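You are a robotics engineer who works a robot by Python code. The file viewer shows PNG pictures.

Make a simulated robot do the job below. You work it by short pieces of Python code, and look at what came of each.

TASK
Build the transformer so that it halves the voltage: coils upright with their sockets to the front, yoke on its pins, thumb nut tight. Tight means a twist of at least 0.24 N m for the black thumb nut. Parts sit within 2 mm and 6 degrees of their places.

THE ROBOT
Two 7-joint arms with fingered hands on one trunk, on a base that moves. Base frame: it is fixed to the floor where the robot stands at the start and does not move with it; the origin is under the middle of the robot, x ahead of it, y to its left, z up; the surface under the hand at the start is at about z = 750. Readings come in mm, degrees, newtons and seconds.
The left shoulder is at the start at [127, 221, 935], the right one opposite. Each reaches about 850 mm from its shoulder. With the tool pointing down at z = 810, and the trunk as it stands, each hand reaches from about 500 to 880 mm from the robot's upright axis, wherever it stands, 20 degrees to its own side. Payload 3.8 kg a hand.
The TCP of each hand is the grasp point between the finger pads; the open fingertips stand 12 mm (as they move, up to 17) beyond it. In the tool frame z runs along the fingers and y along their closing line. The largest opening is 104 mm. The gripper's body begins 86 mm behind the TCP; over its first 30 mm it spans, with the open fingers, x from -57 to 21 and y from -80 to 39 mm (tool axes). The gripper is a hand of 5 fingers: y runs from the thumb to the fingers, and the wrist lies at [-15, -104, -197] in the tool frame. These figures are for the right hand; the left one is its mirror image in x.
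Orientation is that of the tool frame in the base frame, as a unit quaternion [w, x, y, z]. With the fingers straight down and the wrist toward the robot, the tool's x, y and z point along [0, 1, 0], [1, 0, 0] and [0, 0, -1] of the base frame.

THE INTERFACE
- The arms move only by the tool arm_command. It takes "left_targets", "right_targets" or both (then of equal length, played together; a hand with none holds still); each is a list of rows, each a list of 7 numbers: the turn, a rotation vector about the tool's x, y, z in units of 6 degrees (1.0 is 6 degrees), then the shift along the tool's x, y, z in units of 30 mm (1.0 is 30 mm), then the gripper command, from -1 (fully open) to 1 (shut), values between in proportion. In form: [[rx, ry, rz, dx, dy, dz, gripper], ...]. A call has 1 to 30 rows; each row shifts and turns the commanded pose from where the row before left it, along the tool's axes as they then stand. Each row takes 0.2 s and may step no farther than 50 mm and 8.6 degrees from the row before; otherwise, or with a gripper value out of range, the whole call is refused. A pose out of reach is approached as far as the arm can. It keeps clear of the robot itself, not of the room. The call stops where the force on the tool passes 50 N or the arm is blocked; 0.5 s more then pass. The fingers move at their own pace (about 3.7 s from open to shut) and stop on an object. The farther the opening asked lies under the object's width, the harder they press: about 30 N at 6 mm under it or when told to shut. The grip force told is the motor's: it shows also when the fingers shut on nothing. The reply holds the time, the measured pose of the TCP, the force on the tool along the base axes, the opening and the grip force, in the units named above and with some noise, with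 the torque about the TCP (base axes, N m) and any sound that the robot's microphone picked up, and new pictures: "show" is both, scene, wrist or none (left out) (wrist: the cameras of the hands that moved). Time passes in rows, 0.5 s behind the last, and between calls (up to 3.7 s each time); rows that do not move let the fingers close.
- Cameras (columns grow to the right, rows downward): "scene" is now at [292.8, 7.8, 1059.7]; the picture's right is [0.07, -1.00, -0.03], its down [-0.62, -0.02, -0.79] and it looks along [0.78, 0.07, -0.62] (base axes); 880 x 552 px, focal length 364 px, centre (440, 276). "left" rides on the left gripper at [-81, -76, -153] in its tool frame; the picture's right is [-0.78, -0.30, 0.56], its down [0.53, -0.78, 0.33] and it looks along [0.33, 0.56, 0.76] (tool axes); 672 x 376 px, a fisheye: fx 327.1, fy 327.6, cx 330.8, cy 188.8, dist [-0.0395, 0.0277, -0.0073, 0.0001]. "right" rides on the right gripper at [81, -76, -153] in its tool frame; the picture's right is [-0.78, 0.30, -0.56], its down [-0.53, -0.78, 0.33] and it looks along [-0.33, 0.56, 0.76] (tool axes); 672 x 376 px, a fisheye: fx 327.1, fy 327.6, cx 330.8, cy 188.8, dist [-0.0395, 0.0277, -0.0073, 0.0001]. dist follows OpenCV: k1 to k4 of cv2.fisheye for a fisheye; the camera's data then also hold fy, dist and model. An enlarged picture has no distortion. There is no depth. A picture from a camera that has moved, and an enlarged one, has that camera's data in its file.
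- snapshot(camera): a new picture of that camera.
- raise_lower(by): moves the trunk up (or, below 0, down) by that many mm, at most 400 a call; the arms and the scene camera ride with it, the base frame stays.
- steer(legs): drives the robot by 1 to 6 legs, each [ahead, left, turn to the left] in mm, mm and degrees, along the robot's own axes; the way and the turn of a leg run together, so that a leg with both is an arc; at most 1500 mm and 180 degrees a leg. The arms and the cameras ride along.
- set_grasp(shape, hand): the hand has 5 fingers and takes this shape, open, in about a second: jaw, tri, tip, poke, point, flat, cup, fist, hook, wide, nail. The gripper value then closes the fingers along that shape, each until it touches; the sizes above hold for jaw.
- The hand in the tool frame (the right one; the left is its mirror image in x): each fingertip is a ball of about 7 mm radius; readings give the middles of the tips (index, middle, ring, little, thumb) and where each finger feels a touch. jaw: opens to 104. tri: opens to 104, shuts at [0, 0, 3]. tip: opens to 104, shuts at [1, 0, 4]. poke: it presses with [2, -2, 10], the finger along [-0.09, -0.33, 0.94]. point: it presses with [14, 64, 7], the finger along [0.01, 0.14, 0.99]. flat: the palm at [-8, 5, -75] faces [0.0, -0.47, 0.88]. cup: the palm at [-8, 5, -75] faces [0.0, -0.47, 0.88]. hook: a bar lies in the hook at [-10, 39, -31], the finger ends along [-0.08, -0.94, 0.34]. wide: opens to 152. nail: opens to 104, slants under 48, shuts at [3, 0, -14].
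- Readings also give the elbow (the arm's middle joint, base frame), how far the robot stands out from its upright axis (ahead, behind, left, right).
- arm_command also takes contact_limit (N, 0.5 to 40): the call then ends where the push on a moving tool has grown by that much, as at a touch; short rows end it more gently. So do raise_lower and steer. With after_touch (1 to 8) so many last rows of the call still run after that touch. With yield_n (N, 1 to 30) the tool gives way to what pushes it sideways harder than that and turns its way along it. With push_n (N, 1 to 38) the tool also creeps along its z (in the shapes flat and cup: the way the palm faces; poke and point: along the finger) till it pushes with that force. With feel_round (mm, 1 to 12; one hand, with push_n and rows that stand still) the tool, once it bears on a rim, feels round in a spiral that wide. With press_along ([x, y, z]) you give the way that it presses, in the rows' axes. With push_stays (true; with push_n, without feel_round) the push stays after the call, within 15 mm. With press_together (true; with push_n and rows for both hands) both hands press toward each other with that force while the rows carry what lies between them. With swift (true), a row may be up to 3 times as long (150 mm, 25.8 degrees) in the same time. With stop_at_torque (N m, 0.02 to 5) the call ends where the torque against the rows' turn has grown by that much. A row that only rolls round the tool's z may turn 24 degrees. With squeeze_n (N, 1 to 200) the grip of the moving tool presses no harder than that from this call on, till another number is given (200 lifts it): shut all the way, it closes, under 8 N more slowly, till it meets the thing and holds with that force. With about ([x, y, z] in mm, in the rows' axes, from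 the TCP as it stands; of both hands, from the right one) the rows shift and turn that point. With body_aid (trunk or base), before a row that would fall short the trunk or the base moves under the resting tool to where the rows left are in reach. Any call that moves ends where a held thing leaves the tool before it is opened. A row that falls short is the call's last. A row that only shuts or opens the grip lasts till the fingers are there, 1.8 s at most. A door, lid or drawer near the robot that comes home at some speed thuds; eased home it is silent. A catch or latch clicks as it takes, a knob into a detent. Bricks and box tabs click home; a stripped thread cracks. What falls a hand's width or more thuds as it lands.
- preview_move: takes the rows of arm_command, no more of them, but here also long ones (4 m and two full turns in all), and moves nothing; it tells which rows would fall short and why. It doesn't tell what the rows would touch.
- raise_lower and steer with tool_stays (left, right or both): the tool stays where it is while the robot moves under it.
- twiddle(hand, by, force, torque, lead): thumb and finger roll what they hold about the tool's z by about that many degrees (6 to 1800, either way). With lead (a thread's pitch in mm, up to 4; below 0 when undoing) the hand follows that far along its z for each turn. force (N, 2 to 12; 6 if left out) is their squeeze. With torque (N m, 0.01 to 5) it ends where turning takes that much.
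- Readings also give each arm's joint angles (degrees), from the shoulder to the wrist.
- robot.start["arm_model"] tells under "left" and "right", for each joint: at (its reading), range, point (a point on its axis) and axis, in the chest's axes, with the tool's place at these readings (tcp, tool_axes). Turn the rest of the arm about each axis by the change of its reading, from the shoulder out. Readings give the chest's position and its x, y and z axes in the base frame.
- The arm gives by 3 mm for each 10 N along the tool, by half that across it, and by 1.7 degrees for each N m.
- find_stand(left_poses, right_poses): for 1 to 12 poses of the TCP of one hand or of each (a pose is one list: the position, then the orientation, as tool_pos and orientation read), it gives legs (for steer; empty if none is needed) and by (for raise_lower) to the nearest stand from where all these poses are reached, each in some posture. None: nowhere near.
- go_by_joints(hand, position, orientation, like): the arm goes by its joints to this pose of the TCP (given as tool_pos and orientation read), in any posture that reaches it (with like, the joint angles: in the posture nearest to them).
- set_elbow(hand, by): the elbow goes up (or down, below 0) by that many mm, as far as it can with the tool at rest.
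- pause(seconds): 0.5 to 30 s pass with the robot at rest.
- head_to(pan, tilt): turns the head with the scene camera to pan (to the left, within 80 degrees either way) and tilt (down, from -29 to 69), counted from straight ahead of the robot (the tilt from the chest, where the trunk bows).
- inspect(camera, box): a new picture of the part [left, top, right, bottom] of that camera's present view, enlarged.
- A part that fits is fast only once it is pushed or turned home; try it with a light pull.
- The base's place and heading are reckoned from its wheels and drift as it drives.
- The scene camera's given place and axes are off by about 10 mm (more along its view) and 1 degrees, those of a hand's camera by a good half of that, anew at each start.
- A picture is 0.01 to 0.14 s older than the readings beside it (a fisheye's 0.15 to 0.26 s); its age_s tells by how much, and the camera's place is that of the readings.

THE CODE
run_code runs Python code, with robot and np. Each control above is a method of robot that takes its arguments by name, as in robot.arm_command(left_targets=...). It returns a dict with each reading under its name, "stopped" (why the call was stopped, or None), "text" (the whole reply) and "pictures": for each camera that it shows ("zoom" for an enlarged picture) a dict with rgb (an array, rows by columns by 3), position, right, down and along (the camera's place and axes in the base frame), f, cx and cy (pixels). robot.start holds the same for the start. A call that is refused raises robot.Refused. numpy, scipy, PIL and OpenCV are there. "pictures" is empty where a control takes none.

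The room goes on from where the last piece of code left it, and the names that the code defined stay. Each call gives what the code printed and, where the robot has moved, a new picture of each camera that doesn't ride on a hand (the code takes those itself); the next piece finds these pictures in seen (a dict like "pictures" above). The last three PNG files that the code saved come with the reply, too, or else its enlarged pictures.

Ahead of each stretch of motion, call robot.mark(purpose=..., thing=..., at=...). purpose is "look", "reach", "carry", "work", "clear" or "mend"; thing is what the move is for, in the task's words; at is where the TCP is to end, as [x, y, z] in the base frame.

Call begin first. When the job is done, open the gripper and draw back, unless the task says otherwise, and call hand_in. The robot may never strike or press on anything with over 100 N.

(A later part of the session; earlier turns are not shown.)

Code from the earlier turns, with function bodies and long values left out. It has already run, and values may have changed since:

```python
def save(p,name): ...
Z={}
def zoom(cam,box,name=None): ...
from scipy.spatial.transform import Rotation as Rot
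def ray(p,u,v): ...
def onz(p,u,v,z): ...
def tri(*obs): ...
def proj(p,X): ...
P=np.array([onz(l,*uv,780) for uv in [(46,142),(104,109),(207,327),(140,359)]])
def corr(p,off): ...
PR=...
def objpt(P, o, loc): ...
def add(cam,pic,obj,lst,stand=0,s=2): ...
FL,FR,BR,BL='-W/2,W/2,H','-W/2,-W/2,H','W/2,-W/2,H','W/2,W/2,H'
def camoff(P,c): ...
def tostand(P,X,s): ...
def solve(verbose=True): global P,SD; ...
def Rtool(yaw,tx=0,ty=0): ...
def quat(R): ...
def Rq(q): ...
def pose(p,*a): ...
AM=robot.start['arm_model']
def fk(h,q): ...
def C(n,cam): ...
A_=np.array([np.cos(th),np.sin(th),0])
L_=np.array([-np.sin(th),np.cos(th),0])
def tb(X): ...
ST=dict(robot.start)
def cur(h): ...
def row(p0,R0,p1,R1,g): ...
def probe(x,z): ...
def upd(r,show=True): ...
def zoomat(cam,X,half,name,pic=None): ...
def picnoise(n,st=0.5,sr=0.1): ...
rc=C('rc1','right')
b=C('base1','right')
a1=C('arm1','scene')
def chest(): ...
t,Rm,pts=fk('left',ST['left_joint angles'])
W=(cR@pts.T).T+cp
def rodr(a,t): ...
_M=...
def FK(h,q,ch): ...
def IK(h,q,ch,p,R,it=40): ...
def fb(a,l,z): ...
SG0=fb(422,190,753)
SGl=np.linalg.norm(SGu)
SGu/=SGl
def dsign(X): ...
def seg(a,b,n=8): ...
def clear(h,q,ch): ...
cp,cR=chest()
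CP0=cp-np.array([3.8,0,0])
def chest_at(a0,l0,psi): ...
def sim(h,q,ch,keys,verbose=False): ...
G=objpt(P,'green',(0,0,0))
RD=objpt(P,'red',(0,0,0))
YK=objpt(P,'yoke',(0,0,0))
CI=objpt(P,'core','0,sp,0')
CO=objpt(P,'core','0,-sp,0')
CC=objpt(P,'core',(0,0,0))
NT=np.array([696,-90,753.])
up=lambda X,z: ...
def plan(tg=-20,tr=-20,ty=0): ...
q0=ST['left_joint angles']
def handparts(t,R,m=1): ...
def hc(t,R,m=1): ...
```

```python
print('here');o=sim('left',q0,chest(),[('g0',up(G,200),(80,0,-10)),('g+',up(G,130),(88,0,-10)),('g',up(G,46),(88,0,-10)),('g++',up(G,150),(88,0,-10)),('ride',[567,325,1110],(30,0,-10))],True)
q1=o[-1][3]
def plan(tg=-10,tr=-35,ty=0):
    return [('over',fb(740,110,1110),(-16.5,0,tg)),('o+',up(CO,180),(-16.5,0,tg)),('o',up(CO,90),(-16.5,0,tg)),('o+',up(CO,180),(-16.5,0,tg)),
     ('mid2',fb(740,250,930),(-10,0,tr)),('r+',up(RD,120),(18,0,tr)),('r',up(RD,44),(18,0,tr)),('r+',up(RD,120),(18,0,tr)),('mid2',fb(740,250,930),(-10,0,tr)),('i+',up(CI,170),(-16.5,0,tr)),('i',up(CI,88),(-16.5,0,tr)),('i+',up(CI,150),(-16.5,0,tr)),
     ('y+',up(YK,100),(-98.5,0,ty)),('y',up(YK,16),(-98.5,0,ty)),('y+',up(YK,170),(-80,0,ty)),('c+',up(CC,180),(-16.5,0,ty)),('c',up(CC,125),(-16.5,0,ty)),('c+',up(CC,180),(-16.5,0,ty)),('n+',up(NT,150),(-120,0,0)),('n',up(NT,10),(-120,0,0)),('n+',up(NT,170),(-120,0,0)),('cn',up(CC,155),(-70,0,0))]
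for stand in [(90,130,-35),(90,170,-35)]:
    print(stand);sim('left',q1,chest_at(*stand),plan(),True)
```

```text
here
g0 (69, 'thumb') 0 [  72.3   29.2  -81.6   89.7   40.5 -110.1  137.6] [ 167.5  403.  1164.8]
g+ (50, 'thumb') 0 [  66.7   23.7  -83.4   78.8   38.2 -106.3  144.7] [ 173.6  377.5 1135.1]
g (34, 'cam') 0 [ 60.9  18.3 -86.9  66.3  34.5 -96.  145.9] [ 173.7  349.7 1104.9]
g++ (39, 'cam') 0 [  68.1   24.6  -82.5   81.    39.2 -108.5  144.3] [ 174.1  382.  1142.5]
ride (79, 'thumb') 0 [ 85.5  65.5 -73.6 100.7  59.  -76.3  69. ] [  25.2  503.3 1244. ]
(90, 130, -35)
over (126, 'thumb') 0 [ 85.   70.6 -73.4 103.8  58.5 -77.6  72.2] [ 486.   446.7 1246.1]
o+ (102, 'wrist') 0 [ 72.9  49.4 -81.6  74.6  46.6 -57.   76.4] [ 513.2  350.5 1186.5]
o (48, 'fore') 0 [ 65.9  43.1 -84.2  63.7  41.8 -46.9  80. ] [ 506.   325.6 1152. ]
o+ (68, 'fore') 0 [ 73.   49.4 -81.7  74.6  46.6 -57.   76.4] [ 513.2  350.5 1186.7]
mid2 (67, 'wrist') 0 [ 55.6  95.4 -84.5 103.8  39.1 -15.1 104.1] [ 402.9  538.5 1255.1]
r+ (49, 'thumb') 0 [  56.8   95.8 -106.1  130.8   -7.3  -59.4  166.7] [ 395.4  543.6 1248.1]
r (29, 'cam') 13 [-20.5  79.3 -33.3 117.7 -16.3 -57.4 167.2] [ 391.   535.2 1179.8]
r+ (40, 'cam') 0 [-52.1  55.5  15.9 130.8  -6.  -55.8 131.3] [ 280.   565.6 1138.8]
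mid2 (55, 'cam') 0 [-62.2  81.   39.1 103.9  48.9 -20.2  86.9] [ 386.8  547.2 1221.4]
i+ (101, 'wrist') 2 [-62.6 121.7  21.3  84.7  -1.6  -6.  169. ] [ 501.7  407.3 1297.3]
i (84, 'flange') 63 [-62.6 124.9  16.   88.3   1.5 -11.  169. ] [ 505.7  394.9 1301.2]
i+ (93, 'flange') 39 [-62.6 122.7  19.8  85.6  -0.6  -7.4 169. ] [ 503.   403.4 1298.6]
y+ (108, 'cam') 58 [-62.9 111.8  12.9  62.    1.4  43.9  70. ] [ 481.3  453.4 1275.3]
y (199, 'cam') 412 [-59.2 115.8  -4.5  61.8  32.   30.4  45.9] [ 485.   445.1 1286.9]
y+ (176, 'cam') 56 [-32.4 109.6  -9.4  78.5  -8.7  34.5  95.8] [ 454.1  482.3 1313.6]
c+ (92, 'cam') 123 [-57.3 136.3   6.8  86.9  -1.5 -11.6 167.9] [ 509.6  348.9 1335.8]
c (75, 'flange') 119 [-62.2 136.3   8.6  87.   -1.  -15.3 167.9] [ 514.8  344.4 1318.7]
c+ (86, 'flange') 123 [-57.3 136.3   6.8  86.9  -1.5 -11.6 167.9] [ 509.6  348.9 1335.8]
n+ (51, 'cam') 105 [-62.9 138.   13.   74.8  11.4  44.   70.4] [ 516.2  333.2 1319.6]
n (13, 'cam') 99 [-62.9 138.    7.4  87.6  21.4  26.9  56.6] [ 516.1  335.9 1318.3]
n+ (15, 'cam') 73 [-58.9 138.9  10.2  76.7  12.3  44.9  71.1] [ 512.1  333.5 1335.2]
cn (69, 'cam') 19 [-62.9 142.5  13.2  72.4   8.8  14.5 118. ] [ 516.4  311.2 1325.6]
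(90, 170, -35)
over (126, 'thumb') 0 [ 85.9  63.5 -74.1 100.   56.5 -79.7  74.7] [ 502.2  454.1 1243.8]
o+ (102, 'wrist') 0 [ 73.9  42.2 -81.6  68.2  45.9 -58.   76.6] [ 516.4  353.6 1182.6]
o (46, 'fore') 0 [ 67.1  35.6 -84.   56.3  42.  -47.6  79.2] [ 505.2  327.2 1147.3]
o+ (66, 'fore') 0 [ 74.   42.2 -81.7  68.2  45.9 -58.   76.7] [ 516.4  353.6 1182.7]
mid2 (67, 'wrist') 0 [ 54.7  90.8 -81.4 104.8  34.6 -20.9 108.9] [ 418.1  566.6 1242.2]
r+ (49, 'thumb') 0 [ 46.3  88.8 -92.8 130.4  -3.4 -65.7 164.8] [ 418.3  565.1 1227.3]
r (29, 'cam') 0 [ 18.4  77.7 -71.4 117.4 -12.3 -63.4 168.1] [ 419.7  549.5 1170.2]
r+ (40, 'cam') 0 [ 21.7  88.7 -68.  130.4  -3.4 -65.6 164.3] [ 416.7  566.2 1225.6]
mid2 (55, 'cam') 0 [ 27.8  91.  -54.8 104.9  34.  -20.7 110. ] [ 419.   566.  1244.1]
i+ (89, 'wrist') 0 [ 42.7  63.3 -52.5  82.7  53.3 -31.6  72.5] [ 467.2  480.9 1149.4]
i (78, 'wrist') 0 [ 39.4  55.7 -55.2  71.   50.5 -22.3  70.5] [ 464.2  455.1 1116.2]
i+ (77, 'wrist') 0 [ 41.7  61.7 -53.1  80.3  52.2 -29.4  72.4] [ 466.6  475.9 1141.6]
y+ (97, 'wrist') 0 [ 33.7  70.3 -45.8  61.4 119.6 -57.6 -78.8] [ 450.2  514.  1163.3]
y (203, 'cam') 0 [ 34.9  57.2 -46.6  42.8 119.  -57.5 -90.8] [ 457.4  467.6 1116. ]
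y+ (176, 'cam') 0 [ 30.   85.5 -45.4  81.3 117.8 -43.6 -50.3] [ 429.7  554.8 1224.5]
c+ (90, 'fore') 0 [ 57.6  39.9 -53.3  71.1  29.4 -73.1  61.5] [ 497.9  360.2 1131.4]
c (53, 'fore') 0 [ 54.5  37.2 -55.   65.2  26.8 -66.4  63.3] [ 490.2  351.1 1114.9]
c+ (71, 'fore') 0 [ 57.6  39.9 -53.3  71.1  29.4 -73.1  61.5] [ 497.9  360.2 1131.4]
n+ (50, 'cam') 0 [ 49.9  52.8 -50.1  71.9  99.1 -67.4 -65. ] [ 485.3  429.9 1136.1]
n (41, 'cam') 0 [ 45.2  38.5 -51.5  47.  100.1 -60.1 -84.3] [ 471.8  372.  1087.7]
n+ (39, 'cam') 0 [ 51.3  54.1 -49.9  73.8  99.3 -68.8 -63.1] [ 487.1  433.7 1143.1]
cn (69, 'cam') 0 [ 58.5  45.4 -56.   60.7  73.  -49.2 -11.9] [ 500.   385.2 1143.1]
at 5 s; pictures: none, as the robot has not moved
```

```python
def plan(tg=-10,tr=-35,ty=0,rx=0):
    return [('over',fb(740,110,1110),(-16.5,0,tg)),('o+',up(CO,180),(-16.5,0,tg)),('o',up(CO,90),(-16.5,0,tg)),('o+',up(CO,180),(-16.5,0,tg)),
     ('mid2',fb(700,250,930),(5,rx,-20)),('r+',up(RD,120),(18,rx,tr)),('r',up(RD,46),(18,rx,tr)),('r+',up(RD,120),(18,rx,tr)),('mid2',fb(720,230,930),(5,rx,tr)),('i+',up(CI,170),(-16.5,rx,tr)),('i',up(CI,88),(-16.5,rx,tr)),('i+',up(CI,150),(-16.5,rx,tr)),
     ('y+',up(YK,100),(-98.5,0,ty)),('y',up(YK,16),(-98.5,0,ty)),('y+',up(YK,170),(-80,0,ty)),('c+',up(CC,180),(-16.5,0,ty)),('c',up(CC,125),(-16.5,0,ty)),('c+',up(CC,180),(-16.5,0,ty)),('n+',up(NT,150),(-120,0,0)),('n',up(NT,10),(-120,0,0))]
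for stand in [(90,100,-25),(90,140,-25),(90,180,-25),(80,140,-30),(80,180,-30),(50,180,-35),(50,140,-40),(50,200,-45)]:
  for tr,rx in [(-35,0),(-30,8)]:
    o=sim('left',q1,chest_at(*stand),plan(tr=tr,rx=rx));d={n:(c,e,q) for n,c,e,q in o}
    print(stand,tr,rx,'err',max(e for n,c,e,q in o),'|',' '.join(f"{n}:{d[n][0][0]}/{d[n][2][3]:.0f}" for n in 'oiycn'),'| r',d['r'][0],d['r'][2].round())
```

```text
(90, 100, -25) -35 0 err 11 | o:38/53 i:78/62 y:173/15 c:68/62 n:41/33 | r (29, 'cam') [ 42.  79. -94. 114. -13. -53. 167.]
(90, 100, -25) -30 8 err 11 | o:38/53 i:96/54 y:173/15 c:62/62 n:41/33 | r (28, 'cam') [ 45.  81. -92. 113.   2. -43. 153.]
(90, 140, -25) -35 0 err 5 | o:37/44 i:77/60 y:189/16 c:69/55 n:41/26 | r (29, 'cam') [ 42.  73. -91. 113. -10. -58. 163.]
(90, 140, -25) -30 8 err 5 | o:37/44 i:100/52 y:189/16 c:62/55 n:41/26 | r (28, 'cam') [ 44.  76. -89. 113.   4. -49. 150.]
(90, 180, -25) -35 0 err 4 | o:35/29 i:78/57 y:202/16 c:69/45 n:31/7 | r (29, 'cam') [ 43.  67. -91. 112.  -7. -63. 160.]
(90, 180, -25) -30 8 err 4 | o:35/29 i:103/48 y:201/16 c:63/45 n:32/7 | r (28, 'cam') [ 45.  70. -88. 112.   6. -54. 148.]
(80, 140, -30) -35 0 err 97 | o:39/50 i:77/63 y:178/11 c:74/10 n:25/10 | r (29, 'cam') [ 43.  78. -95. 114. -11. -58. 169.]
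(80, 140, -30) -30 8 err 97 | o:39/50 i:102/56 y:178/11 c:74/10 n:25/10 | r (28, 'cam') [ 46.  81. -93. 114.   2. -48. 156.]
(80, 180, -30) -35 0 err 0 | o:38/38 i:78/61 y:203/25 c:70/51 n:41/24 | r (29, 'cam') [ 43.  72. -92. 114.  -8. -63. 165.]
(80, 180, -30) -30 8 err 0 | o:38/38 i:103/53 y:203/25 c:64/51 n:41/24 | r (28, 'cam') [ 45.  75. -90. 113.   5. -53. 154.]
(50, 180, -35) -35 0 err 10 | o:36/33 i:77/56 y:203/22 c:66/47 n:37/17 | r (29, 'cam') [ 44.  76. -94. 112.  -6. -60. 169.]
(50, 180, -35) -30 8 err 10 | o:36/33 i:99/46 y:202/22 c:62/47 n:36/17 | r (28, 'cam') [ 46.  80. -91. 111.   6. -50. 157.]
(50, 140, -40) -35 0 err 29 | o:44/54 i:80/64 y:184/20 c:69/63 n:41/37 | r (27, 'cam') [  88.   91. -140.  117.   -4.  -53.  168.]
(50, 140, -40) -30 8 err 7 | o:44/54 i:101/57 y:183/19 c:58/63 n:41/37 | r (28, 'cam') [  54.   90. -106.  114.   -2.  -44.  167.]
(50, 200, -45) -35 0 err 70 | o:45/50 i:80/67 y:203/35 c:64/60 n:41/40 | r (-6, 'cam') [ 49.  87. -94. 116.  13. -58. 155.]
(50, 200, -45) -30 8 err 0 | o:45/50 i:103/60 y:203/35 c:44/60 n:41/40 | r (28, 'cam') [ 32.  88. -84. 116.   2. -52. 169.]
at 5 s; pictures: none, as the robot has not moved
```

```python
for stand in [(100,125,-27),(100,140,-25),(110,130,-24)]:
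  for tr,rx in [(-35,0),(-32,5)]:
    o=sim('left',q1,chest_at(*stand),plan(tr=tr,rx=rx,ty=10));d={n:(c,e,q) for n,c,e,q in o}
    print(stand,tr,rx,'err',max(e for n,c,e,q in o),'|',' '.join(f"{n}:{d[n][0][0]}/{d[n][2][3]:.0f}" for n in 'oiycn'),'| r',d['r'][0],d['r'][2].round())
from scipy.spatial.transform import Slerp
CMD={}
def path(keys,g0,start=None,h='left',v=40,w=8,smooth=True):
    """keys: (pos,R,grip); returns rows, poses"""
    p,R=start if start is not None else cur(h)
    Ps=[np.array(p,float)]+[np.array(k[0],float) for k in keys];Rs=[R]+[k[1] for k in keys];Gs=[g0]+[k[2] for k in keys]
    T=[0]
    for i in range(len(keys)):
        T.append(T[-1]+max(np.linalg.norm(Ps[i+1]-Ps[i])/v,np.degrees(Rot.from_matrix(Rs[i].T@Rs[i+1]).magnitude())/w,1e-3))
    n=int(np.ceil(T[-1]));ts=np.linspace(0,T[-1],n+1)
    if smooth and n>=3:
        wts=np.r_[0.5,np.ones(n-1),0.5];ts=np.r_[0,np.cumsum(wts)]/wts.sum()*T[-1]
    ts=np.clip(ts,0,T[-1])
    RR=Slerp(T,Rot.from_matrix(Rs))(ts).as_matrix();PP=np.stack([np.interp(ts,T,np.array(Ps)[:,i]) for i in range(3)],1);GG=np.interp(ts,T,Gs)
    return [row(PP[i],RR[i],PP[i+1],RR[i+1],GG[i+1]) for i in range(len(ts)-1)],list(zip(PP,RR))
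def check(rows,poses,h='left'):
    q=ST[h+'_joint angles'];ch=chest();mc=(999,'')
    for p,R in poses[1:]:
        q,e=IK(h,q,ch,p,R,12);c=clear(h,q,ch);k=min(c,key=c.get);mc=min(mc,(round(c[k]),k))
    print(len(rows),'rows; sign clearance',mc,'q',q.round(),'|',robot.preview_move(**{h+'_targets':rows})['text'][:330])
rows,poses=path([(up(G,215)+[-5,8,0],Rtool(62,0,-10),-1),(up(G,115),Rtool(88,0,-10),-1)],-1)
check(rows,poses)
```

```text
(100, 125, -27) -35 0 err 0 | o:41/56 i:78/67 y:194/50 c:67/58 n:41/42 | r (29, 'cam') [ 42.  78. -95. 116. -13. -58. 168.]
(100, 125, -27) -32 5 err 0 | o:41/56 i:94/63 y:194/50 c:62/58 n:41/42 | r (28, 'cam') [ 44.  80. -94. 116.  -6. -51. 161.]
(100, 140, -25) -35 0 err 0 | o:39/49 i:78/64 y:194/49 c:68/51 n:41/35 | r (29, 'cam') [ 42.  73. -92. 115. -11. -59. 164.]
(100, 140, -25) -32 5 err 0 | o:39/49 i:94/60 y:194/49 c:63/51 n:41/35 | r (28, 'cam') [ 43.  75. -91. 115.  -3. -53. 157.]
(110, 130, -24) -35 0 err 0 | o:40/54 i:78/67 y:194/51 c:69/56 n:41/41 | r (29, 'cam') [ 42.  74. -93. 116. -12. -59. 164.]
(110, 130, -24) -32 5 err 0 | o:40/54 i:93/63 y:194/51 c:64/56 n:41/41 | r (28, 'cam') [ 43.  76. -92. 116.  -5. -53. 157.]
13 rows; sign clearance (48, 'thumb') q [  60.   22.  -76.   77.   30. -107.  141.] | every row is in reach
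left fingertips at the last pose, as now bent (base frame): [[541.0, 221.0, 869.0], [525.0, 222.0, 865.0], [508.0, 224.0, 866.0], [489.0, 222.0, 882.0], [531.0, 104.0, 869.0]]
at 5 s; pictures: scene
```

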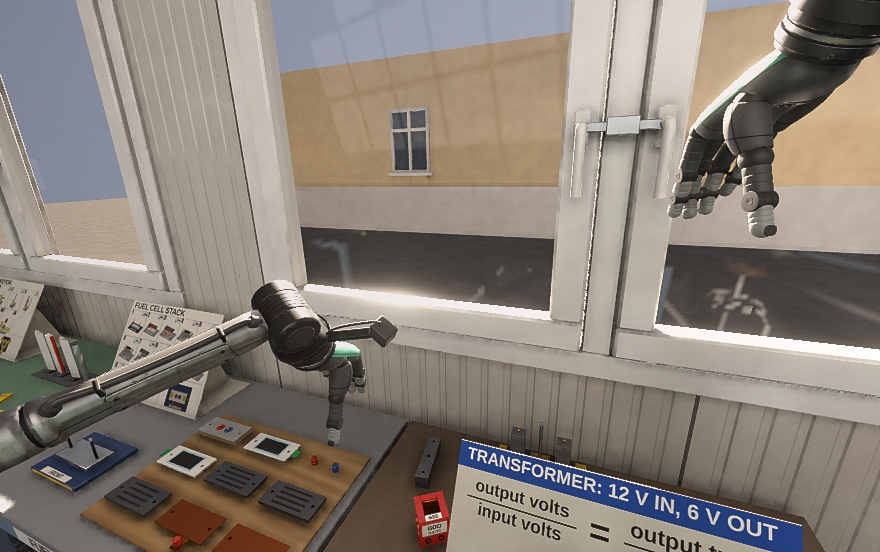

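```python
def brief(r,h='left'):
    print('t',r['time'],'stopped',r['stopped'],'pos',r[h+'_tool_pos'],'F',r[h+'_contact_force'],'M',r[h+'_moment'],'w',r[h+'_gripper_width'],'gf',r[h+'_finger_force'],'q',r[h+'_joint angles'],'elbow',r[h+'_elbow'])
def go(rows,poses=None,h='left',full=False,**kw):
    r=robot.arm_command(**{h+'_targets':rows},**kw);upd(r,full)
    if not full: brief(r,h)
    if poses is not None: CMD[h]=poses[-1]
    return r
robot.mark(purpose='reach',thing='300-turn coil',at=[533,164,800])
r=upd(robot.head_to(pan=25,tilt=46),False);Z['s2']=r['pictures']['scene']
p=zoomat('scene',up(G,40),46,'g2',Z['s2'])
p=zoomat('scene',up((RD+YK)/2,30),60,'r2',Z['s2'])
r=upd(robot.set_grasp(shape='tri',hand='left'),False)
rows,poses=path([(up(G,215)+[-5,8,0],Rtool(62,0,-10),-0.85),(up(G,115),Rtool(88,0,-10),-0.75)],-1)
r=go(rows,poses,full=True)
print(clear('left',ST['left_joint angles'],chest()))
Z['l3']=robot.snapshot(camera='left')['pictures']['left'];save(Z['l3'],'l3.png')
p=zoomat('left',up(G,45),90,'lg3',Z['l3'])
```

```text
time: 10.2
left_tool_pos: [532.8, 162.1, 870.0]
left_orientation: [0.088, 0.016, 0.996, 0.001]
left_contact_force: [0.1, -1.1, 0.7]
left_moment: [0.06, -0.02, -0.01]
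left_gripper_width: 88.6
left_finger_force: 0.1
left_shape: tri
left_fingertips: [[-8.8, 52.6, 3.9], [8.1, 52.9, 4.2], [25.9, -6.7, -55.0], [37.4, -9.1, -61.1], [-0.2, -53.9, 1.8]]
left_joint angles: [59.2, 21.6, -75.0, 76.8, 28.7, -107.6, 140.8]
left_elbow: [264.3, 303.4, 1108.9]
right_tool_pos: [493.5, -225.7, 1378.4]
right_orientation: [0.0, 0.707, 0.707, 0.001]
right_contact_force: [0.4, 0.8, 0.3]
right_moment: [0.01, 0.01, 0.0]
right_gripper_width: 103.7
right_finger_force: 0.1
right_shape: jaw
right_fingertips: [[5.3, 57.7, 2.2], [-11.3, 59.0, 4.2], [-28.0, 59.3, 0.0], [-42.4, 56.4, -19.0], [-0.4, -59.0, 2.3]]
right_joint angles: [113.8, 45.9, -62.1, 88.3, -101.9, 105.6, -142.0]
right_elbow: [222.9, -414.8, 1349.3]
left joints allow a turn about the tool's z of: [130.0, -50.0]
trunk travel left (down, up): [-329.0, 128.0]
robot x, y, heading: [3.8, 0.0, 0.2]
stands out: [570.0, 316.0, 377.0, 490.0]
chest position: [-16.8, -0.2, 1257.7]
chest axes: [[0.999, 0.0, -0.0448], [0.0, 1.0, 0.0], [0.0448, 0.0, 0.999]]
head pan, tilt: [24.9, 45.9]
{'upper': 384.6878499338396, 'fore': 101.45306549355695, 'wrist': 93.59038966847567, 'flange': 77.13607356951398, 'cam': 48.150428684822344, 'palm': 83.99847317554452, 'thumb': 47.59871261850765, 'fing': 166.9954313145497}
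at 10 s; pictures: scene, r2.png, l3.png, lg3.png
```

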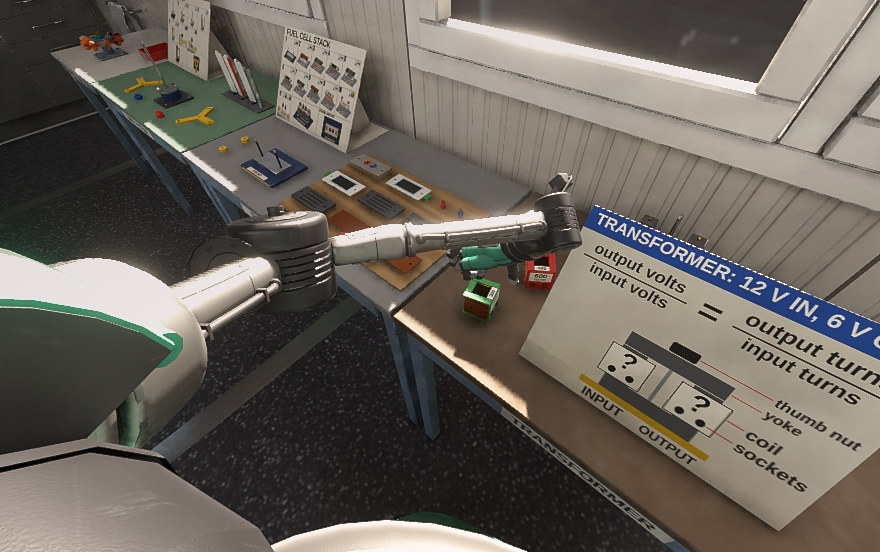

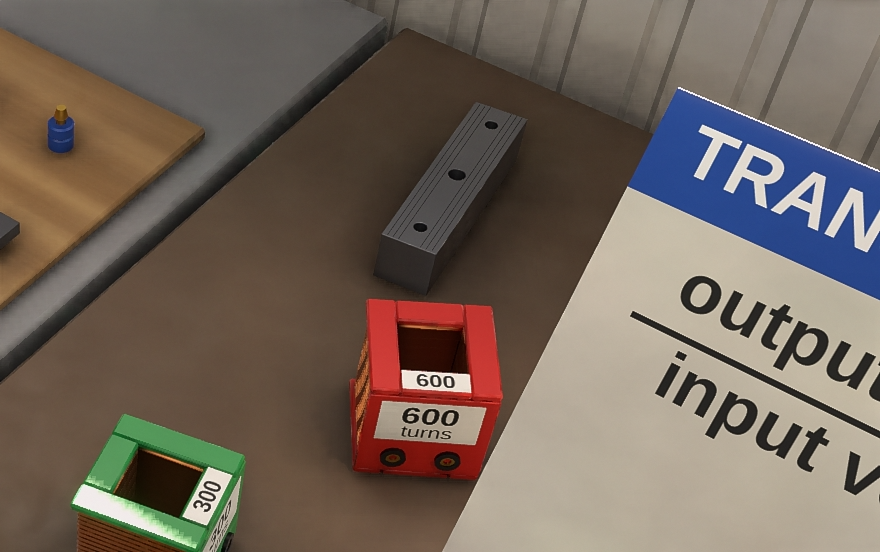

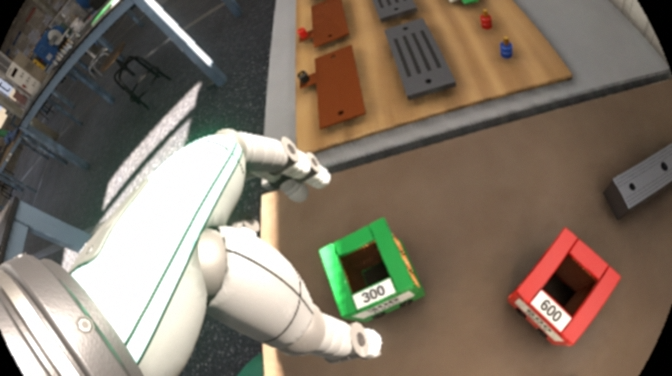

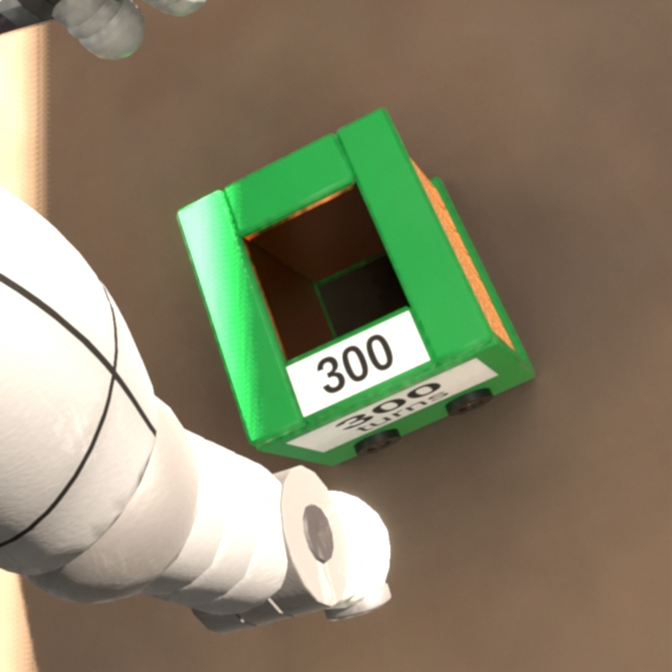

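```python
p=zoomat('left',up(RD,45),85,'lr3',Z['l3'])
Z['s3']=seen['scene']
p=zoom('scene',[440,160,640,330],'h3')
save(Z['g2'],'g2.png')
```

```text
at 10 s; pictures: lr3.png, h3.png, g2.png
```

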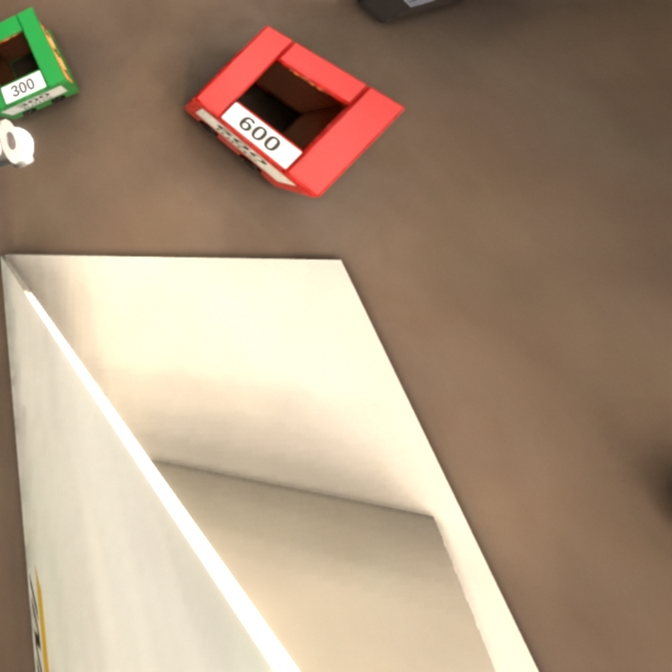

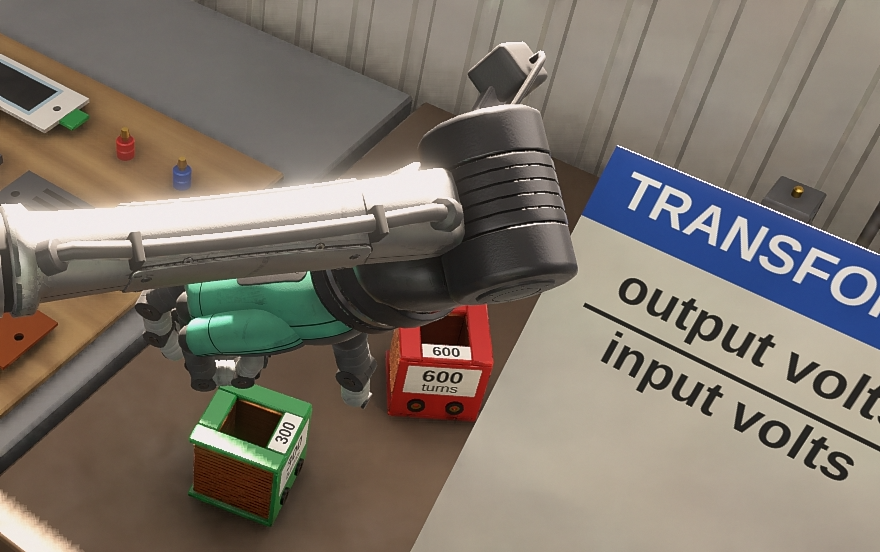

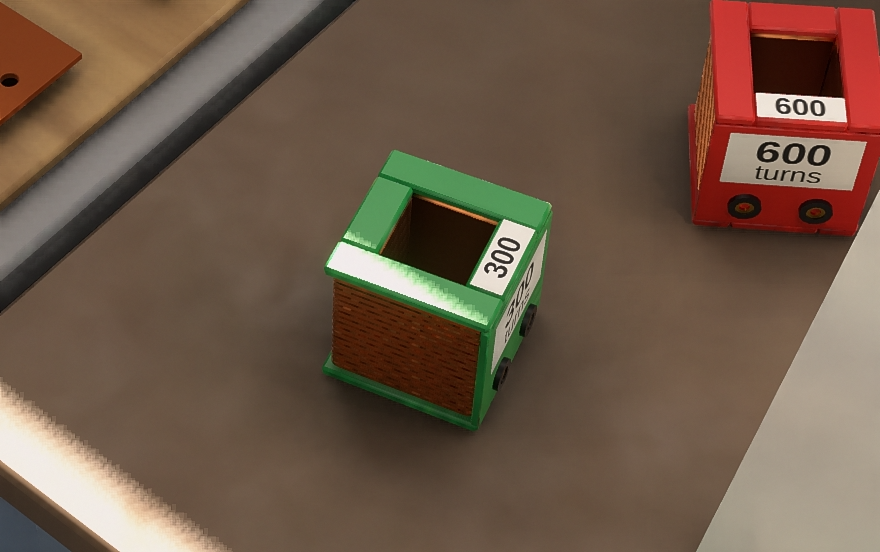

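```python
hBR,hBL,hFL,hFR='hole/2,-hole/2,H','hole/2,hole/2,H','-hole/2,hole/2,H','-hole/2,-hole/2,H'
add('left','lg3','green',[(BL,(177,213)),(BR,(385,107)),(FR,(500,341)),(FL,(252,446)),(hBL,(241,237)),(hBR,(356,181)),(hFR,(410,306)),(hFL,(285,362)),('-W/2,-W/2,0',(536,376)),('hole/2,hole/2,0',(319,285))],s=2.5)
add('left','lr3','red',[(BL,(269,27)),(BR,(405,107)),(FR,(319,195)),(FL,(195,97)),(hBL,(278,61)),(hBR,(350,103))],s=2)
add('scene','g2','green',[(BL,(325,267)),(BR,(394,150)),(FR,(552,203)),(FL,(489,325)),('W/2,W/2,0',(324,374)),('-W/2,W/2,0',(475,431))],s=2.5)
add('scene','r2','red',[(BL,(367,299)),(BR,(493,306)),(FR,(503,399)),(FL,(369,391)),('-W/2,W/2,0',(353,471)),('-W/2,-W/2,0',(478,480))],s=2.5)
add('scene','r2','yoke',[('0,-sp,yH',(420,227)),('0,0,yH',(456,174.5)),('0,sp,yH',(491,125))],s=1.5)
solve()
G=objpt(P,'green',(0,0,0));print(G,cur('left')[0],CMD['left'][0])
l3=C('lr3','left');print('sign foot',tb(onz(l3,342,260,P['zt']+3)),tb(onz(l3,2,255,P['zt']+3)),'cam',tb(l3['position']))
```

```text
zt=748.25(2.4), W=57.28(0.3), H=58.99(0.6), hole=30.85(0.3), sp=47.89(0.2), leg=28.66(0.3), zleg=110.61(1.7), zsh=45.23(1.8), sh=54.29(0.4), zpin=116.30(1.7), zstud=149.73(1.7), yL=125.77(1.0), yW=29.01(0.5), yH=29.36(0.9), pl=99.07(0.5), pf=59.16(0.8), pb=59.00(1.1), zp=13.05(2.1), green_x=535.61(0.4), green_y=168.37(0.5), green_a=87.64(0.2), red_x=658.18(0.7), red_y=79.93(0.5), red_a=17.82(0.3), yoke_x=815.66(1.3), yoke_y=101.21(0.6), yoke_a=-98.86(0.2), core_x=794.55(1.6), core_y=-148.57(1.1), core_a=-16.66(0.2), scene0=-3.25(1.1), scene1=6.24(1.8), scene2=-2.41(1.2), scene3=-0.68(0.1), scene4=-0.31(0.1), scene5=0.97(0.1), left0=-1.86(1.3), left1=-2.65(1.4), left2=6.31(1.6), left3=-0.27(0.2), left4=0.72(0.2), left5=0.41(0.1), right0=-5.40(1.7), right1=-0.72(2.0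), right2=-3.42(2.2), right3=0.23(0.2), right4=0.67(0.1), right5=-0.01(0.2)
rms 0.6116705485508973
('left', 'lg3', 0, 'green', '-W/2,-W/2,H', (500, 341), 2.5) [-6.2 -3.2]
('left', 'lr3', 0, 'red', '-W/2,-W/2,H', (319, 195), 2) [-0.5  4.1]
[535.6 168.4 748.3] [532.8 162.1 870. ] [533.5 163.7 868.8]
sign foot [614.1 193.2 751.3] [421.2 192.3 751.3] cam [ 531.8  254.7 1031.2]
at 10 s; pictures: none, as the robot has not moved
```

```python
gw=lambda w:1-2*w/104
def lvec(yaw): return np.array([-np.sin(np.radians(yaw)),np.cos(np.radians(yaw)),0])
def avec(yaw): return np.array([np.cos(np.radians(yaw)),np.sin(np.radians(yaw)),0])
tg=up(G,46.5)-3*lvec(87.6)-1*avec(87.6)
robot.mark(purpose='reach',thing='300-turn coil',at=tg.tolist())
r=upd(robot.set_grasp(shape='jaw',hand='left'),False)
Rg=Rtool(87.6,0,-10)
rows,poses=path([(up(tg,35),Rg,gw(92)),(tg,Rg,gw(80))],gw(104),v=20)
check(rows,poses)
r=go(rows,poses)
print(ST['left_fingertips'],clear('left',ST['left_joint angles'],chest()))
p=zoomat('left',up(G,45),100,'lg4')
p=zoom('scene',[440,180,640,340],'h4')
```

```text
5 rows; sign clearance (37, 'cam') q [ 55.  17. -78.  64.  26. -97. 141.] | every row is in reach
left fingertips at the last pose, as now bent (base frame): [[548.0, 228.0, 792.0], [532.0, 228.0, 788.0], [514.0, 225.0, 788.0], [496.0, 219.0, 801.0], [537.0, 109.0, 793.0]]
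t 13.4 stopped None pos [540.5, 166.8, 793.5] F [-0.7, -0.7, 0.5] M [0.02, 0.0, 0.0] w 79.2 gf 0.0 q [55.4, 16.6, -78.0, 63.1, 25.8, -96.0, 140.8] elbow [256.5, 276.9, 1086.0]
[[-5.4, 46.1, 4.6], [10.5, 46.7, 4.0], [27.0, 48.3, 0.0], [43.0, 48.1, -13.9], [0.6, -48.5, 3.1]] {'upper': 364.7734165780535, 'fore': 60.77048279350599, 'wrist': 55.1354286400169, 'flange': 44.806676205225756, 'cam': 37.700279785862044, 'palm': 61.951010056514804, 'thumb': 52.59944724738193, 'fing': 161.92755421011154}
at 13 s; pictures: scene, lg4.png, h4.png
```

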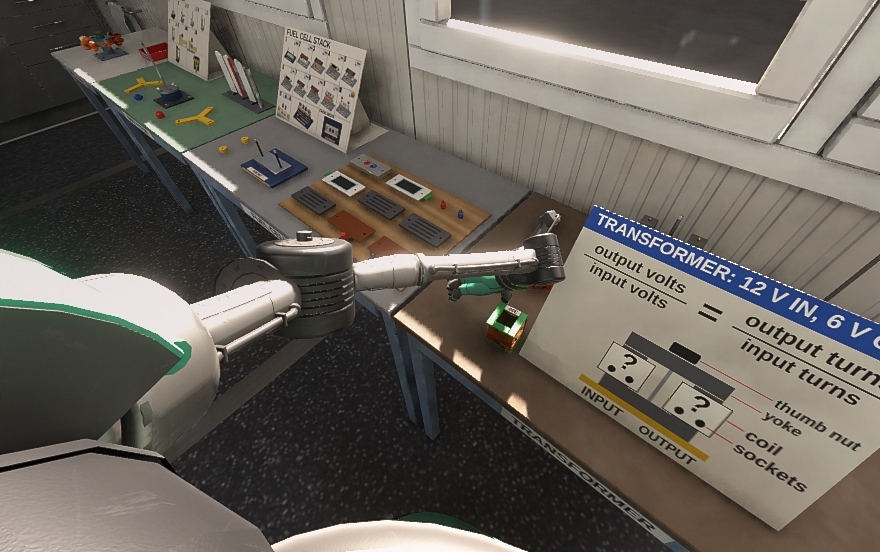

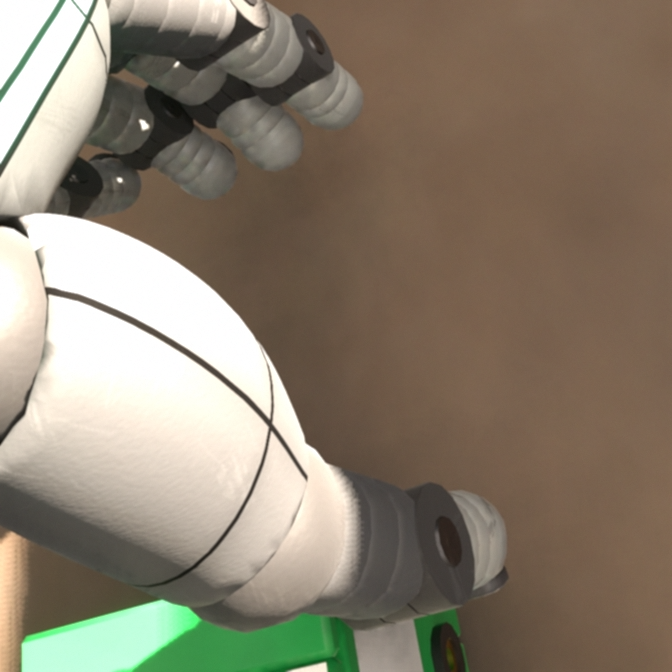

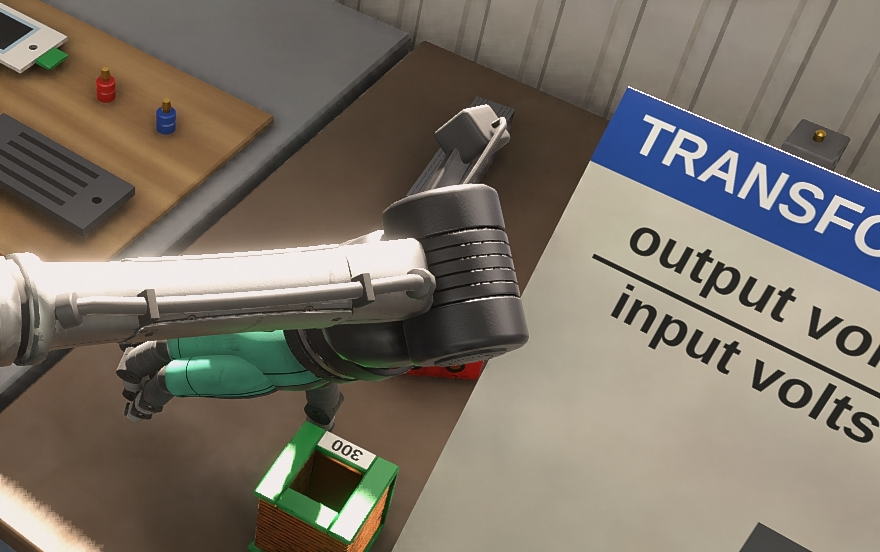

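```python
print(r['text'])
print(np.array(rows).round(2).tolist())
Z['l4']=robot.snapshot(camera='left')['pictures']['left'];save(Z['l4'],'l4.png')
p=zoom('scene',[462,282,554,374],'g4')
p=zoomat('right',[520,100,790],50,'rg4')
```

```text
time: 13.4
left_tool_pos: [540.5, 166.8, 793.5]
left_orientation: [0.088, 0.022, 0.996, -0.002]
left_contact_force: [-0.7, -0.7, 0.5]
left_moment: [0.02, 0.0, 0.0]
left_gripper_width: 79.2
left_finger_force: 0.0
left_shape: jaw
left_fingertips: [[-5.4, 46.1, 4.6], [10.5, 46.7, 4.0], [27.0, 48.3, 0.0], [43.0, 48.1, -13.9], [0.6, -48.5, 3.1]]
left_joint angles: [55.4, 16.6, -78.0, 63.1, 25.8, -96.0, 140.8]
left_elbow: [256.5, 276.9, 1086.0]
right_tool_pos: [493.6, -225.6, 1378.4]
right_orientation: [0.0, 0.707, 0.707, 0.001]
right_contact_force: [0.5, -0.5, -0.1]
right_moment: [-0.02, -0.03, 0.0]
right_gripper_width: 103.7
right_finger_force: 0.0
right_shape: jaw
right_fingertips: [[5.3, 57.7, 2.2], [-11.3, 59.0, 4.2], [-28.0, 59.3, 0.0], [-42.4, 56.4, -19.0], [-0.4, -59.0, 2.3]]
right_joint angles: [113.7, 46.0, -62.1, 88.4, -101.9, 105.6, -142.0]
right_elbow: [225.2, -412.4, 1351.1]
left joints allow a turn about the tool's z of: [220.0, -50.0]
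trunk travel left (down, up): [-329.0, 128.0]
robot x, y, heading: [3.8, 0.0, 0.2]
stands out: [570.0, 316.0, 351.0, 490.0]
chest position: [-16.8, -0.1, 1258.2]
chest axes: [[0.999, 0.0, -0.0445], [0.0, 1.0, -0.0001], [0.0445, 0.0001, 0.999]]
head pan, tilt: [24.9, 45.9]
[[0.01, 0.0, 0.02, 0.02, 0.04, 0.31, -0.95], [0.02, 0.01, 0.04, 0.03, 0.08, 0.63, -0.84], [0.01, 0.0, 0.03, 0.06, 0.05, 0.63, -0.73], [0.0, 0.0, 0.0, 0.11, -0.0, 0.62, -0.6], [0.0, 0.0, 0.0, 0.05, -0.0, 0.31, -0.54]]
at 13 s; pictures: l4.png, g4.png, rg4.png
```

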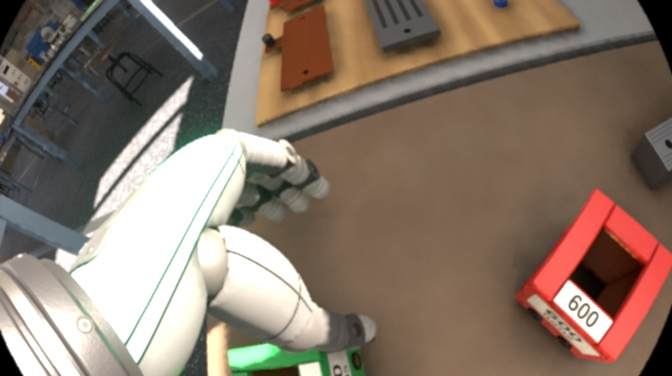

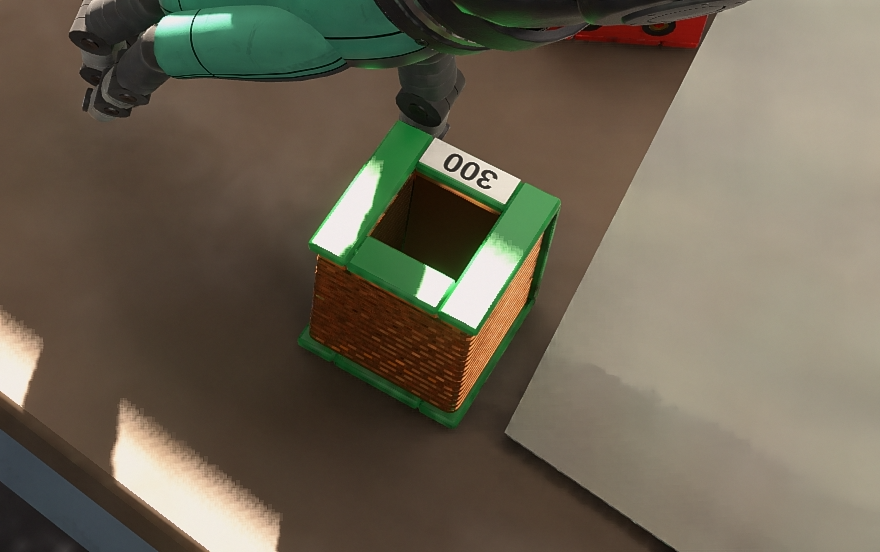

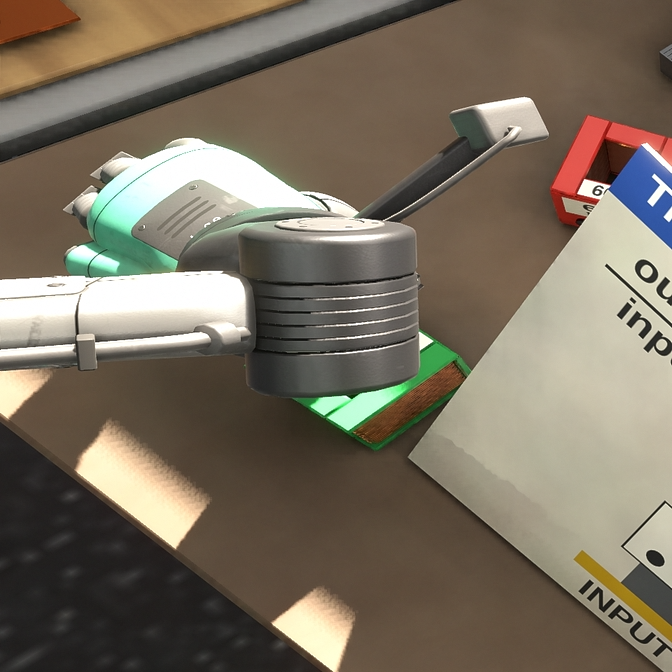

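```python
def newobj(n,x,y,a): PR[n+'_x']=(x,50);PR[n+'_y']=(y,50);PR[n+'_a']=(a,15)
newobj('green2',500,95,178)
add('scene','g4','green2',[(BR,(309,243)),(BL,(475,329)),(FL,(561,200)),(FR,(399,121)),('W/2,-W/2,0',(298,343)),('W/2,W/2,0',(454,429))],s=2.5)
solve(False)
G2=objpt(P,'green2',(0,0,0));print(G2,tb(G2),P['green2_a'])
yaw=P['green2_a']-360
print('ty:',list(range(0,41,5)))
for tx in [0,5,10,15,20]:
    print(tx,[hc(up(G2,46)-3*lvec(yaw),Rtool(yaw,tx,ty)) for ty in range(0,41,5)])
p0,R0=cur('left');print('thumb',p0+R0@ST['left_fingertips'][4],[objpt(P,'green2',c) for c in (FR,FL)])
```

```text
[489.2 101.3 748.4] [439.  238.4 748.4] 169.49522102347345
ty: [0, 5, 10, 15, 20, 25, 30, 35, 40]
0 ['  -7wr', '  10wr', '  19pa', '  29pa', '  39pa', '  48pa', '  55th', '  55th', '  55th']
5 ['  -1wr', '  15wr', '  26pa', '  35pa', '  44pa', '  53pa', '  55fi', '  54fi', '  53fi']
10 ['  11wr', '  25pa', '  33pa', '  41pa', '  50pa', '  52fi', '  51fi', '  50fi', '  49fi']
15 ['  25wr', '  33pa', '  40pa', '  48pa', '  49fi', '  47fi', '  46fi', '  45fi', '  44fi']
20 ['  36pa', '  41pa', '  44fi', '  46fi', '  45fi', '  43fi', '  42fi', '  41fi', '  40fi']
thumb [538.3 118.3 790.3] [array([522.5, 124.2, 807.3]), array([512.1,  67.9, 807.3])]
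at 13 s; pictures: none, as the robot has not moved
```

```python
def plan2(tg=15,gx=0):
    return [('up',fb(480,330,900),(60,0,-5)),('t1',fb(500,330,920),(-40,0,5)),('t2',fb(470,290,900),(-130,gx,tg)),('g+',up(G2,120),(yaw,gx,tg)),('g',up(G2,46),(yaw,gx,tg)),('g+',up(G2,120)+30*L_,(yaw,gx,tg)),('t3',fb(520,340,930),(-100,gx,tg)),('t4',fb(600,340,1000),(-20,gx,tg))]
qn=ST['left_joint angles']
print('here');o=sim('left',qn,chest(),plan2(),True)
for stand in [(100,100,-27),(100,60,-30)]:
    print(stand);o=sim('left',q1,chest_at(*stand),plan2()[1:-1]+[('m',fb(760,230,930),(-50,0,15)),('o+',up(CO,190),(-16.6,0,15)),('o',up(CO,91),(-16.6,0,15))],True)
```

```text
here
up (35, 'cam') 0 [ 64.5  31.3 -78.6  86.   30.9 -95.8 114.9] [ 147.4  407.9 1137.2]
t1 (62, 'cam') 0 [ 76.   48.4 -89.9  87.3  73.2 -40.4   1.8] [  98.7  468.2 1195.1]
t2 (31, 'fing') 0 [  70.9   32.   -79.5   56.6  115.6  -79.4 -118.6] [ 156.1  414.1 1164.5]
g+ (36, 'thumb') 10 [  68.7    9.6  -74.6   38.1   90.  -109.4 -165.5] [ 211.2  316.3 1145.5]
g (34, 'thumb') 107 [  66.6   12.   -90.9   37.3  101.9  -98.2 -165.5] [ 199.8  324.1 1128.5]
g+ (47, 'thumb') 27 [  79.9   16.3 -103.7   46.   116.1  -98.2 -165.5] [ 210.1  350.9 1186.7]
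t3 (45, 'fing') 8 [ 62.9  32.1 -56.1  56.4  96.9 -73.4 -93.8] [ 143.4  414.7 1142.2]
t4 (72, 'fing') 0 [ 72.2  26.5 -66.3  68.2  43.4 -64.1  16.1] [ 176.4  395.1 1172.4]
(100, 100, -27)
t1 (22, 'thumb') 24 [  69.2  119.8 -107.1  139.6   29.5  -31.1   54.7] [ 236.8  578.2 1293.8]
t2 (31, 'fing') 20 [ -9.4 124.6 -46.5 128.2  16.5  25.5  13. ] [ 376.8  489.9 1394.9]
g+ (37, 'fing') 0 [-46.9 136.4  -6.8 117.3 -12.5  42.5   8. ] [ 468.1  389.1 1367.5]
g (38, 'palm') 26 [-58.9 118.6   5.7 112.9 -38.1  41.8  22.7] [ 456.8  452.  1296.1]
g+ (49, 'palm') 0 [-38.3 116.2  -7.5 117.1 -39.5  51.5  24.6] [ 429.6  475.8 1329.4]
t3 (45, 'fing') 0 [ 17.4 125.1 -66.8 128.7  14.8  16.9  33.8] [ 309.5  526.7 1397.6]
m (31, 'cam') 0 [-48.8 130.6  10.7  97.1  50.2 -20.7  66.7] [ 467.4  405.2 1352.6]
o+ (62, 'cam') 102 [-62.7 137.9  42.2  91.5  62.6 -53.8  83.6] [ 493.5  350.5 1330.3]
o (61, 'wrist') 150 [-62.7 137.9  32.2  94.9  55.8 -44.3  94.2] [ 493.8  353.8 1326.3]
(100, 60, -30)
t1 (-7, 'thumb') 19 [  70.3  132.2 -111.1  138.7   36.1  -22.8   42.8] [ 199.8  528.4 1310.7]
t2 (31, 'fing') 12 [  8.8 123.3 -67.5 125.7   4.6  30.9  17.2] [ 353.   468.  1391.7]
g+ (37, 'fing') 0 [-27.6 114.2 -20.6 118.6 -39.9  51.   22.4] [ 430.7  436.4 1335.2]
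g (26, 'palm') 0 [-61.7 106.1   8.2 108.3 -48.1  49.2  23.9] [ 443.6  439.  1264.5]
g+ (49, 'palm') 0 [-18.8 112.9 -30.9 117.5 -41.   53.4  18.7] [ 416.   449.8 1337.6]
t3 (45, 'fing') 0 [ 20.5 129.1 -77.6 125.   21.6  25.1  23.6] [ 311.1  475.6 1409.9]
m (30, 'cam') 0 [-38.9 115.8   4.8  99.8  52.2 -23.2  52.3] [ 450.8  414.7 1331.2]
o+ (62, 'cam') 67 [-61.1 136.1  37.1  90.3  63.9 -53.8  83.3] [ 503.5  300.8 1331.6]
o (56, 'wrist') 118 [-61.1 136.1  26.7  94.3  56.1 -43.6  95.2] [ 503.8  304.4 1327.7]
at 13 s; pictures: none, as the robot has not moved
```

```python
def drive_sim(q,stand,p,R):
    s0=np.array([3.6,1.1,17.0]);me=0
    for s in np.linspace(0,1,12)[1:]:
        q,e=IK('left',q,chest_at(*(s0+(np.array(stand)-s0)*s)),p,R,20);me=max(me,e)
    return q,me*300
def plan3(tg,gx,tr=-32,rx=5,ty=10):
    return [('g+',up(G2,120)+10*L_,(yaw,gx,tg)),('g',up(G2,46)-3*lvec(yaw),(yaw,gx,tg)),('g+',up(G2,140)+40*L_,(yaw+10,gx,tg)),('t3',fb(600,330,930),(-100,gx,tg)),('m',fb(780,240,940),(-60,gx,tg)),('o+',up(CO,200),(-16.6,gx,tg)),('o',up(CO,91),(-16.6,gx,tg)),('o+',up(CO,170),(-16.6,gx,tg))]+plan(tr=tr,rx=rx,ty=ty)[4:]
CI=objpt(P,'core','0,sp,0');CO=objpt(P,'core','0,-sp,0');CC=objpt(P,'core',(0,0,0));RD=objpt(P,'red',(0,0,0));YK=objpt(P,'yoke',(0,0,0));NT=np.array([697,-88,749.])
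hov=(fb(500,320,900),(-120,0,15))
qh=sim('left',qn,chest(),plan2()[:2]+[('hov',)+hov],True)[-1][3]
for stand in [(105,130,-25),(105,90,-27),(105,50,-28),(105,90,-33),(105,50,-22)]:
  q,e=drive_sim(qh,stand,hov[0],Rtool(*hov[1]));print(stand,'drive',round(e),q.round())
  for tg,gx in [(16,0),(12,5)]:
    o=sim('left',q,chest_at(*stand),plan3(tg,gx));d={n:(c,e,q) for n,c,e,q in o}
    print('   ',tg,gx,'err',[(n,e) for n,c,e,q in o if e>1][:3],'|',' '.join(f"{n}:{d[n][0][0]}/{d[n][2][3]:.0f}" for n in 'oiycn'),'| g',d['g'][0],d['g'][2].round(),'| r',d['r'][2].round())
```

```text
up (35, 'cam') 0 [ 64.5  31.3 -78.6  86.   30.9 -95.8 114.9] [ 147.4  407.9 1137.2]
t1 (62, 'cam') 0 [ 76.   48.4 -89.9  87.3  73.2 -40.4   1.8] [  98.7  468.2 1195.1]
hov (48, 'fing') 0 [  71.7   28.8  -78.    46.2  116.   -77.6 -116.8] [ 168.1  402.  1166.1]
(105, 130, -25) drive 0 [  50.  108.  -87.  126.  128.  -29. -101.]
    16 0 err [] | o:33/17 i:96/61 y:199/48 c:40/55 n:41/39 | g (31, 'palm') [  48.   72.  -86.  107.  109.  -64. -136.] | r [  5.  74. -51. 115.  -5. -50. 148.]
    12 5 err [('o', 4), ('o+', 15), ('mid2', 194)] | o:47/7 i:79/7 y:184/7 c:73/7 n:33/7 | g (29, 'palm') [  47.   73.  -84.  111.  100.  -63. -126.] | r [ 40.  21.  80.   7.  20. -34. -34.]
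(105, 90, -27) drive 0 [  51.  115.  -91.  124.  141.  -32. -117.]
    16 0 err [('i', 62), ('i+', 38), ('y+', 67)] | o:16/45 i:66/85 y:214/75 c:70/91 n:2/98 | g (31, 'palm') [  46.   80.  -87.  108.  112.  -62. -142.] | r [-36.  52.   1. 115.  -1. -43. 116.]
    12 5 err [] | o:36/42 i:93/65 y:199/45 c:31/66 n:41/47 | g (29, 'palm') [  43.   81.  -83.  113.  103.  -61. -132.] | r [  7.  84. -59. 115. -10. -46. 161.]
(105, 50, -28) drive 0 [  51.  119.  -95.  120.  149.  -36. -128.]
    16 0 err [('o+', 57), ('o', 118), ('o+', 93)] | o:56/94 i:97/66 y:193/38 c:67/72 n:41/50 | g (31, 'palm') [  44.   86.  -88.  108.  115.  -62. -149.] | r [  85.   92. -139.  115.  -11.  -40.  165.]
    12 5 err [('r', 11)] | o:24/54 i:97/66 y:193/38 c:65/72 n:41/50 | g (29, 'palm') [  40.   87.  -84.  113.  106.  -59. -140.] | r [  80.   92. -134.  115.  -11.  -40.  165.]
(105, 90, -33) drive 0 [  53.  123.  -99.  126.  148.  -31. -126.]
    16 0 err [('o+', 197), ('o', 199), ('o+', 195)] | o:104/81 i:73/85 y:208/70 c:71/91 n:9/94 | g (31, 'palm') [  44.   88.  -90.  111.  116.  -56. -145.] | r [-39. 137. -35. 128. 154.  41.  46.]
    12 5 err [('o+', 54), ('o', 114), ('o+', 90)] | o:70/92 i:95/72 y:199/52 c:67/74 n:41/56 | g (29, 'palm') [  39.   88.  -85.  116.  106.  -54. -134.] | r [  79.   92. -135.  119.  -11.  -46.  168.]
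(105, 50, -22) drive 0 [  50.  111.  -88.  118.  141.  -38. -120.]
    16 0 err [] | o:23/45 i:80/59 y:172/25 c:33/64 n:33/38 | g (31, 'palm') [  45.   79.  -85.  104.  111.  -68. -147.] | r [  7.  83. -56. 112.  -9. -39. 155.]
    12 5 err [] | o:38/41 i:83/59 y:174/25 c:38/64 n:35/38 | g (29, 'palm') [  43.   80.  -82.  109.  103.  -65. -138.] | r [ 19.  84. -69. 112.  -9. -39. 158.]
at 13 s; pictures: none, as the robot has not moved
```

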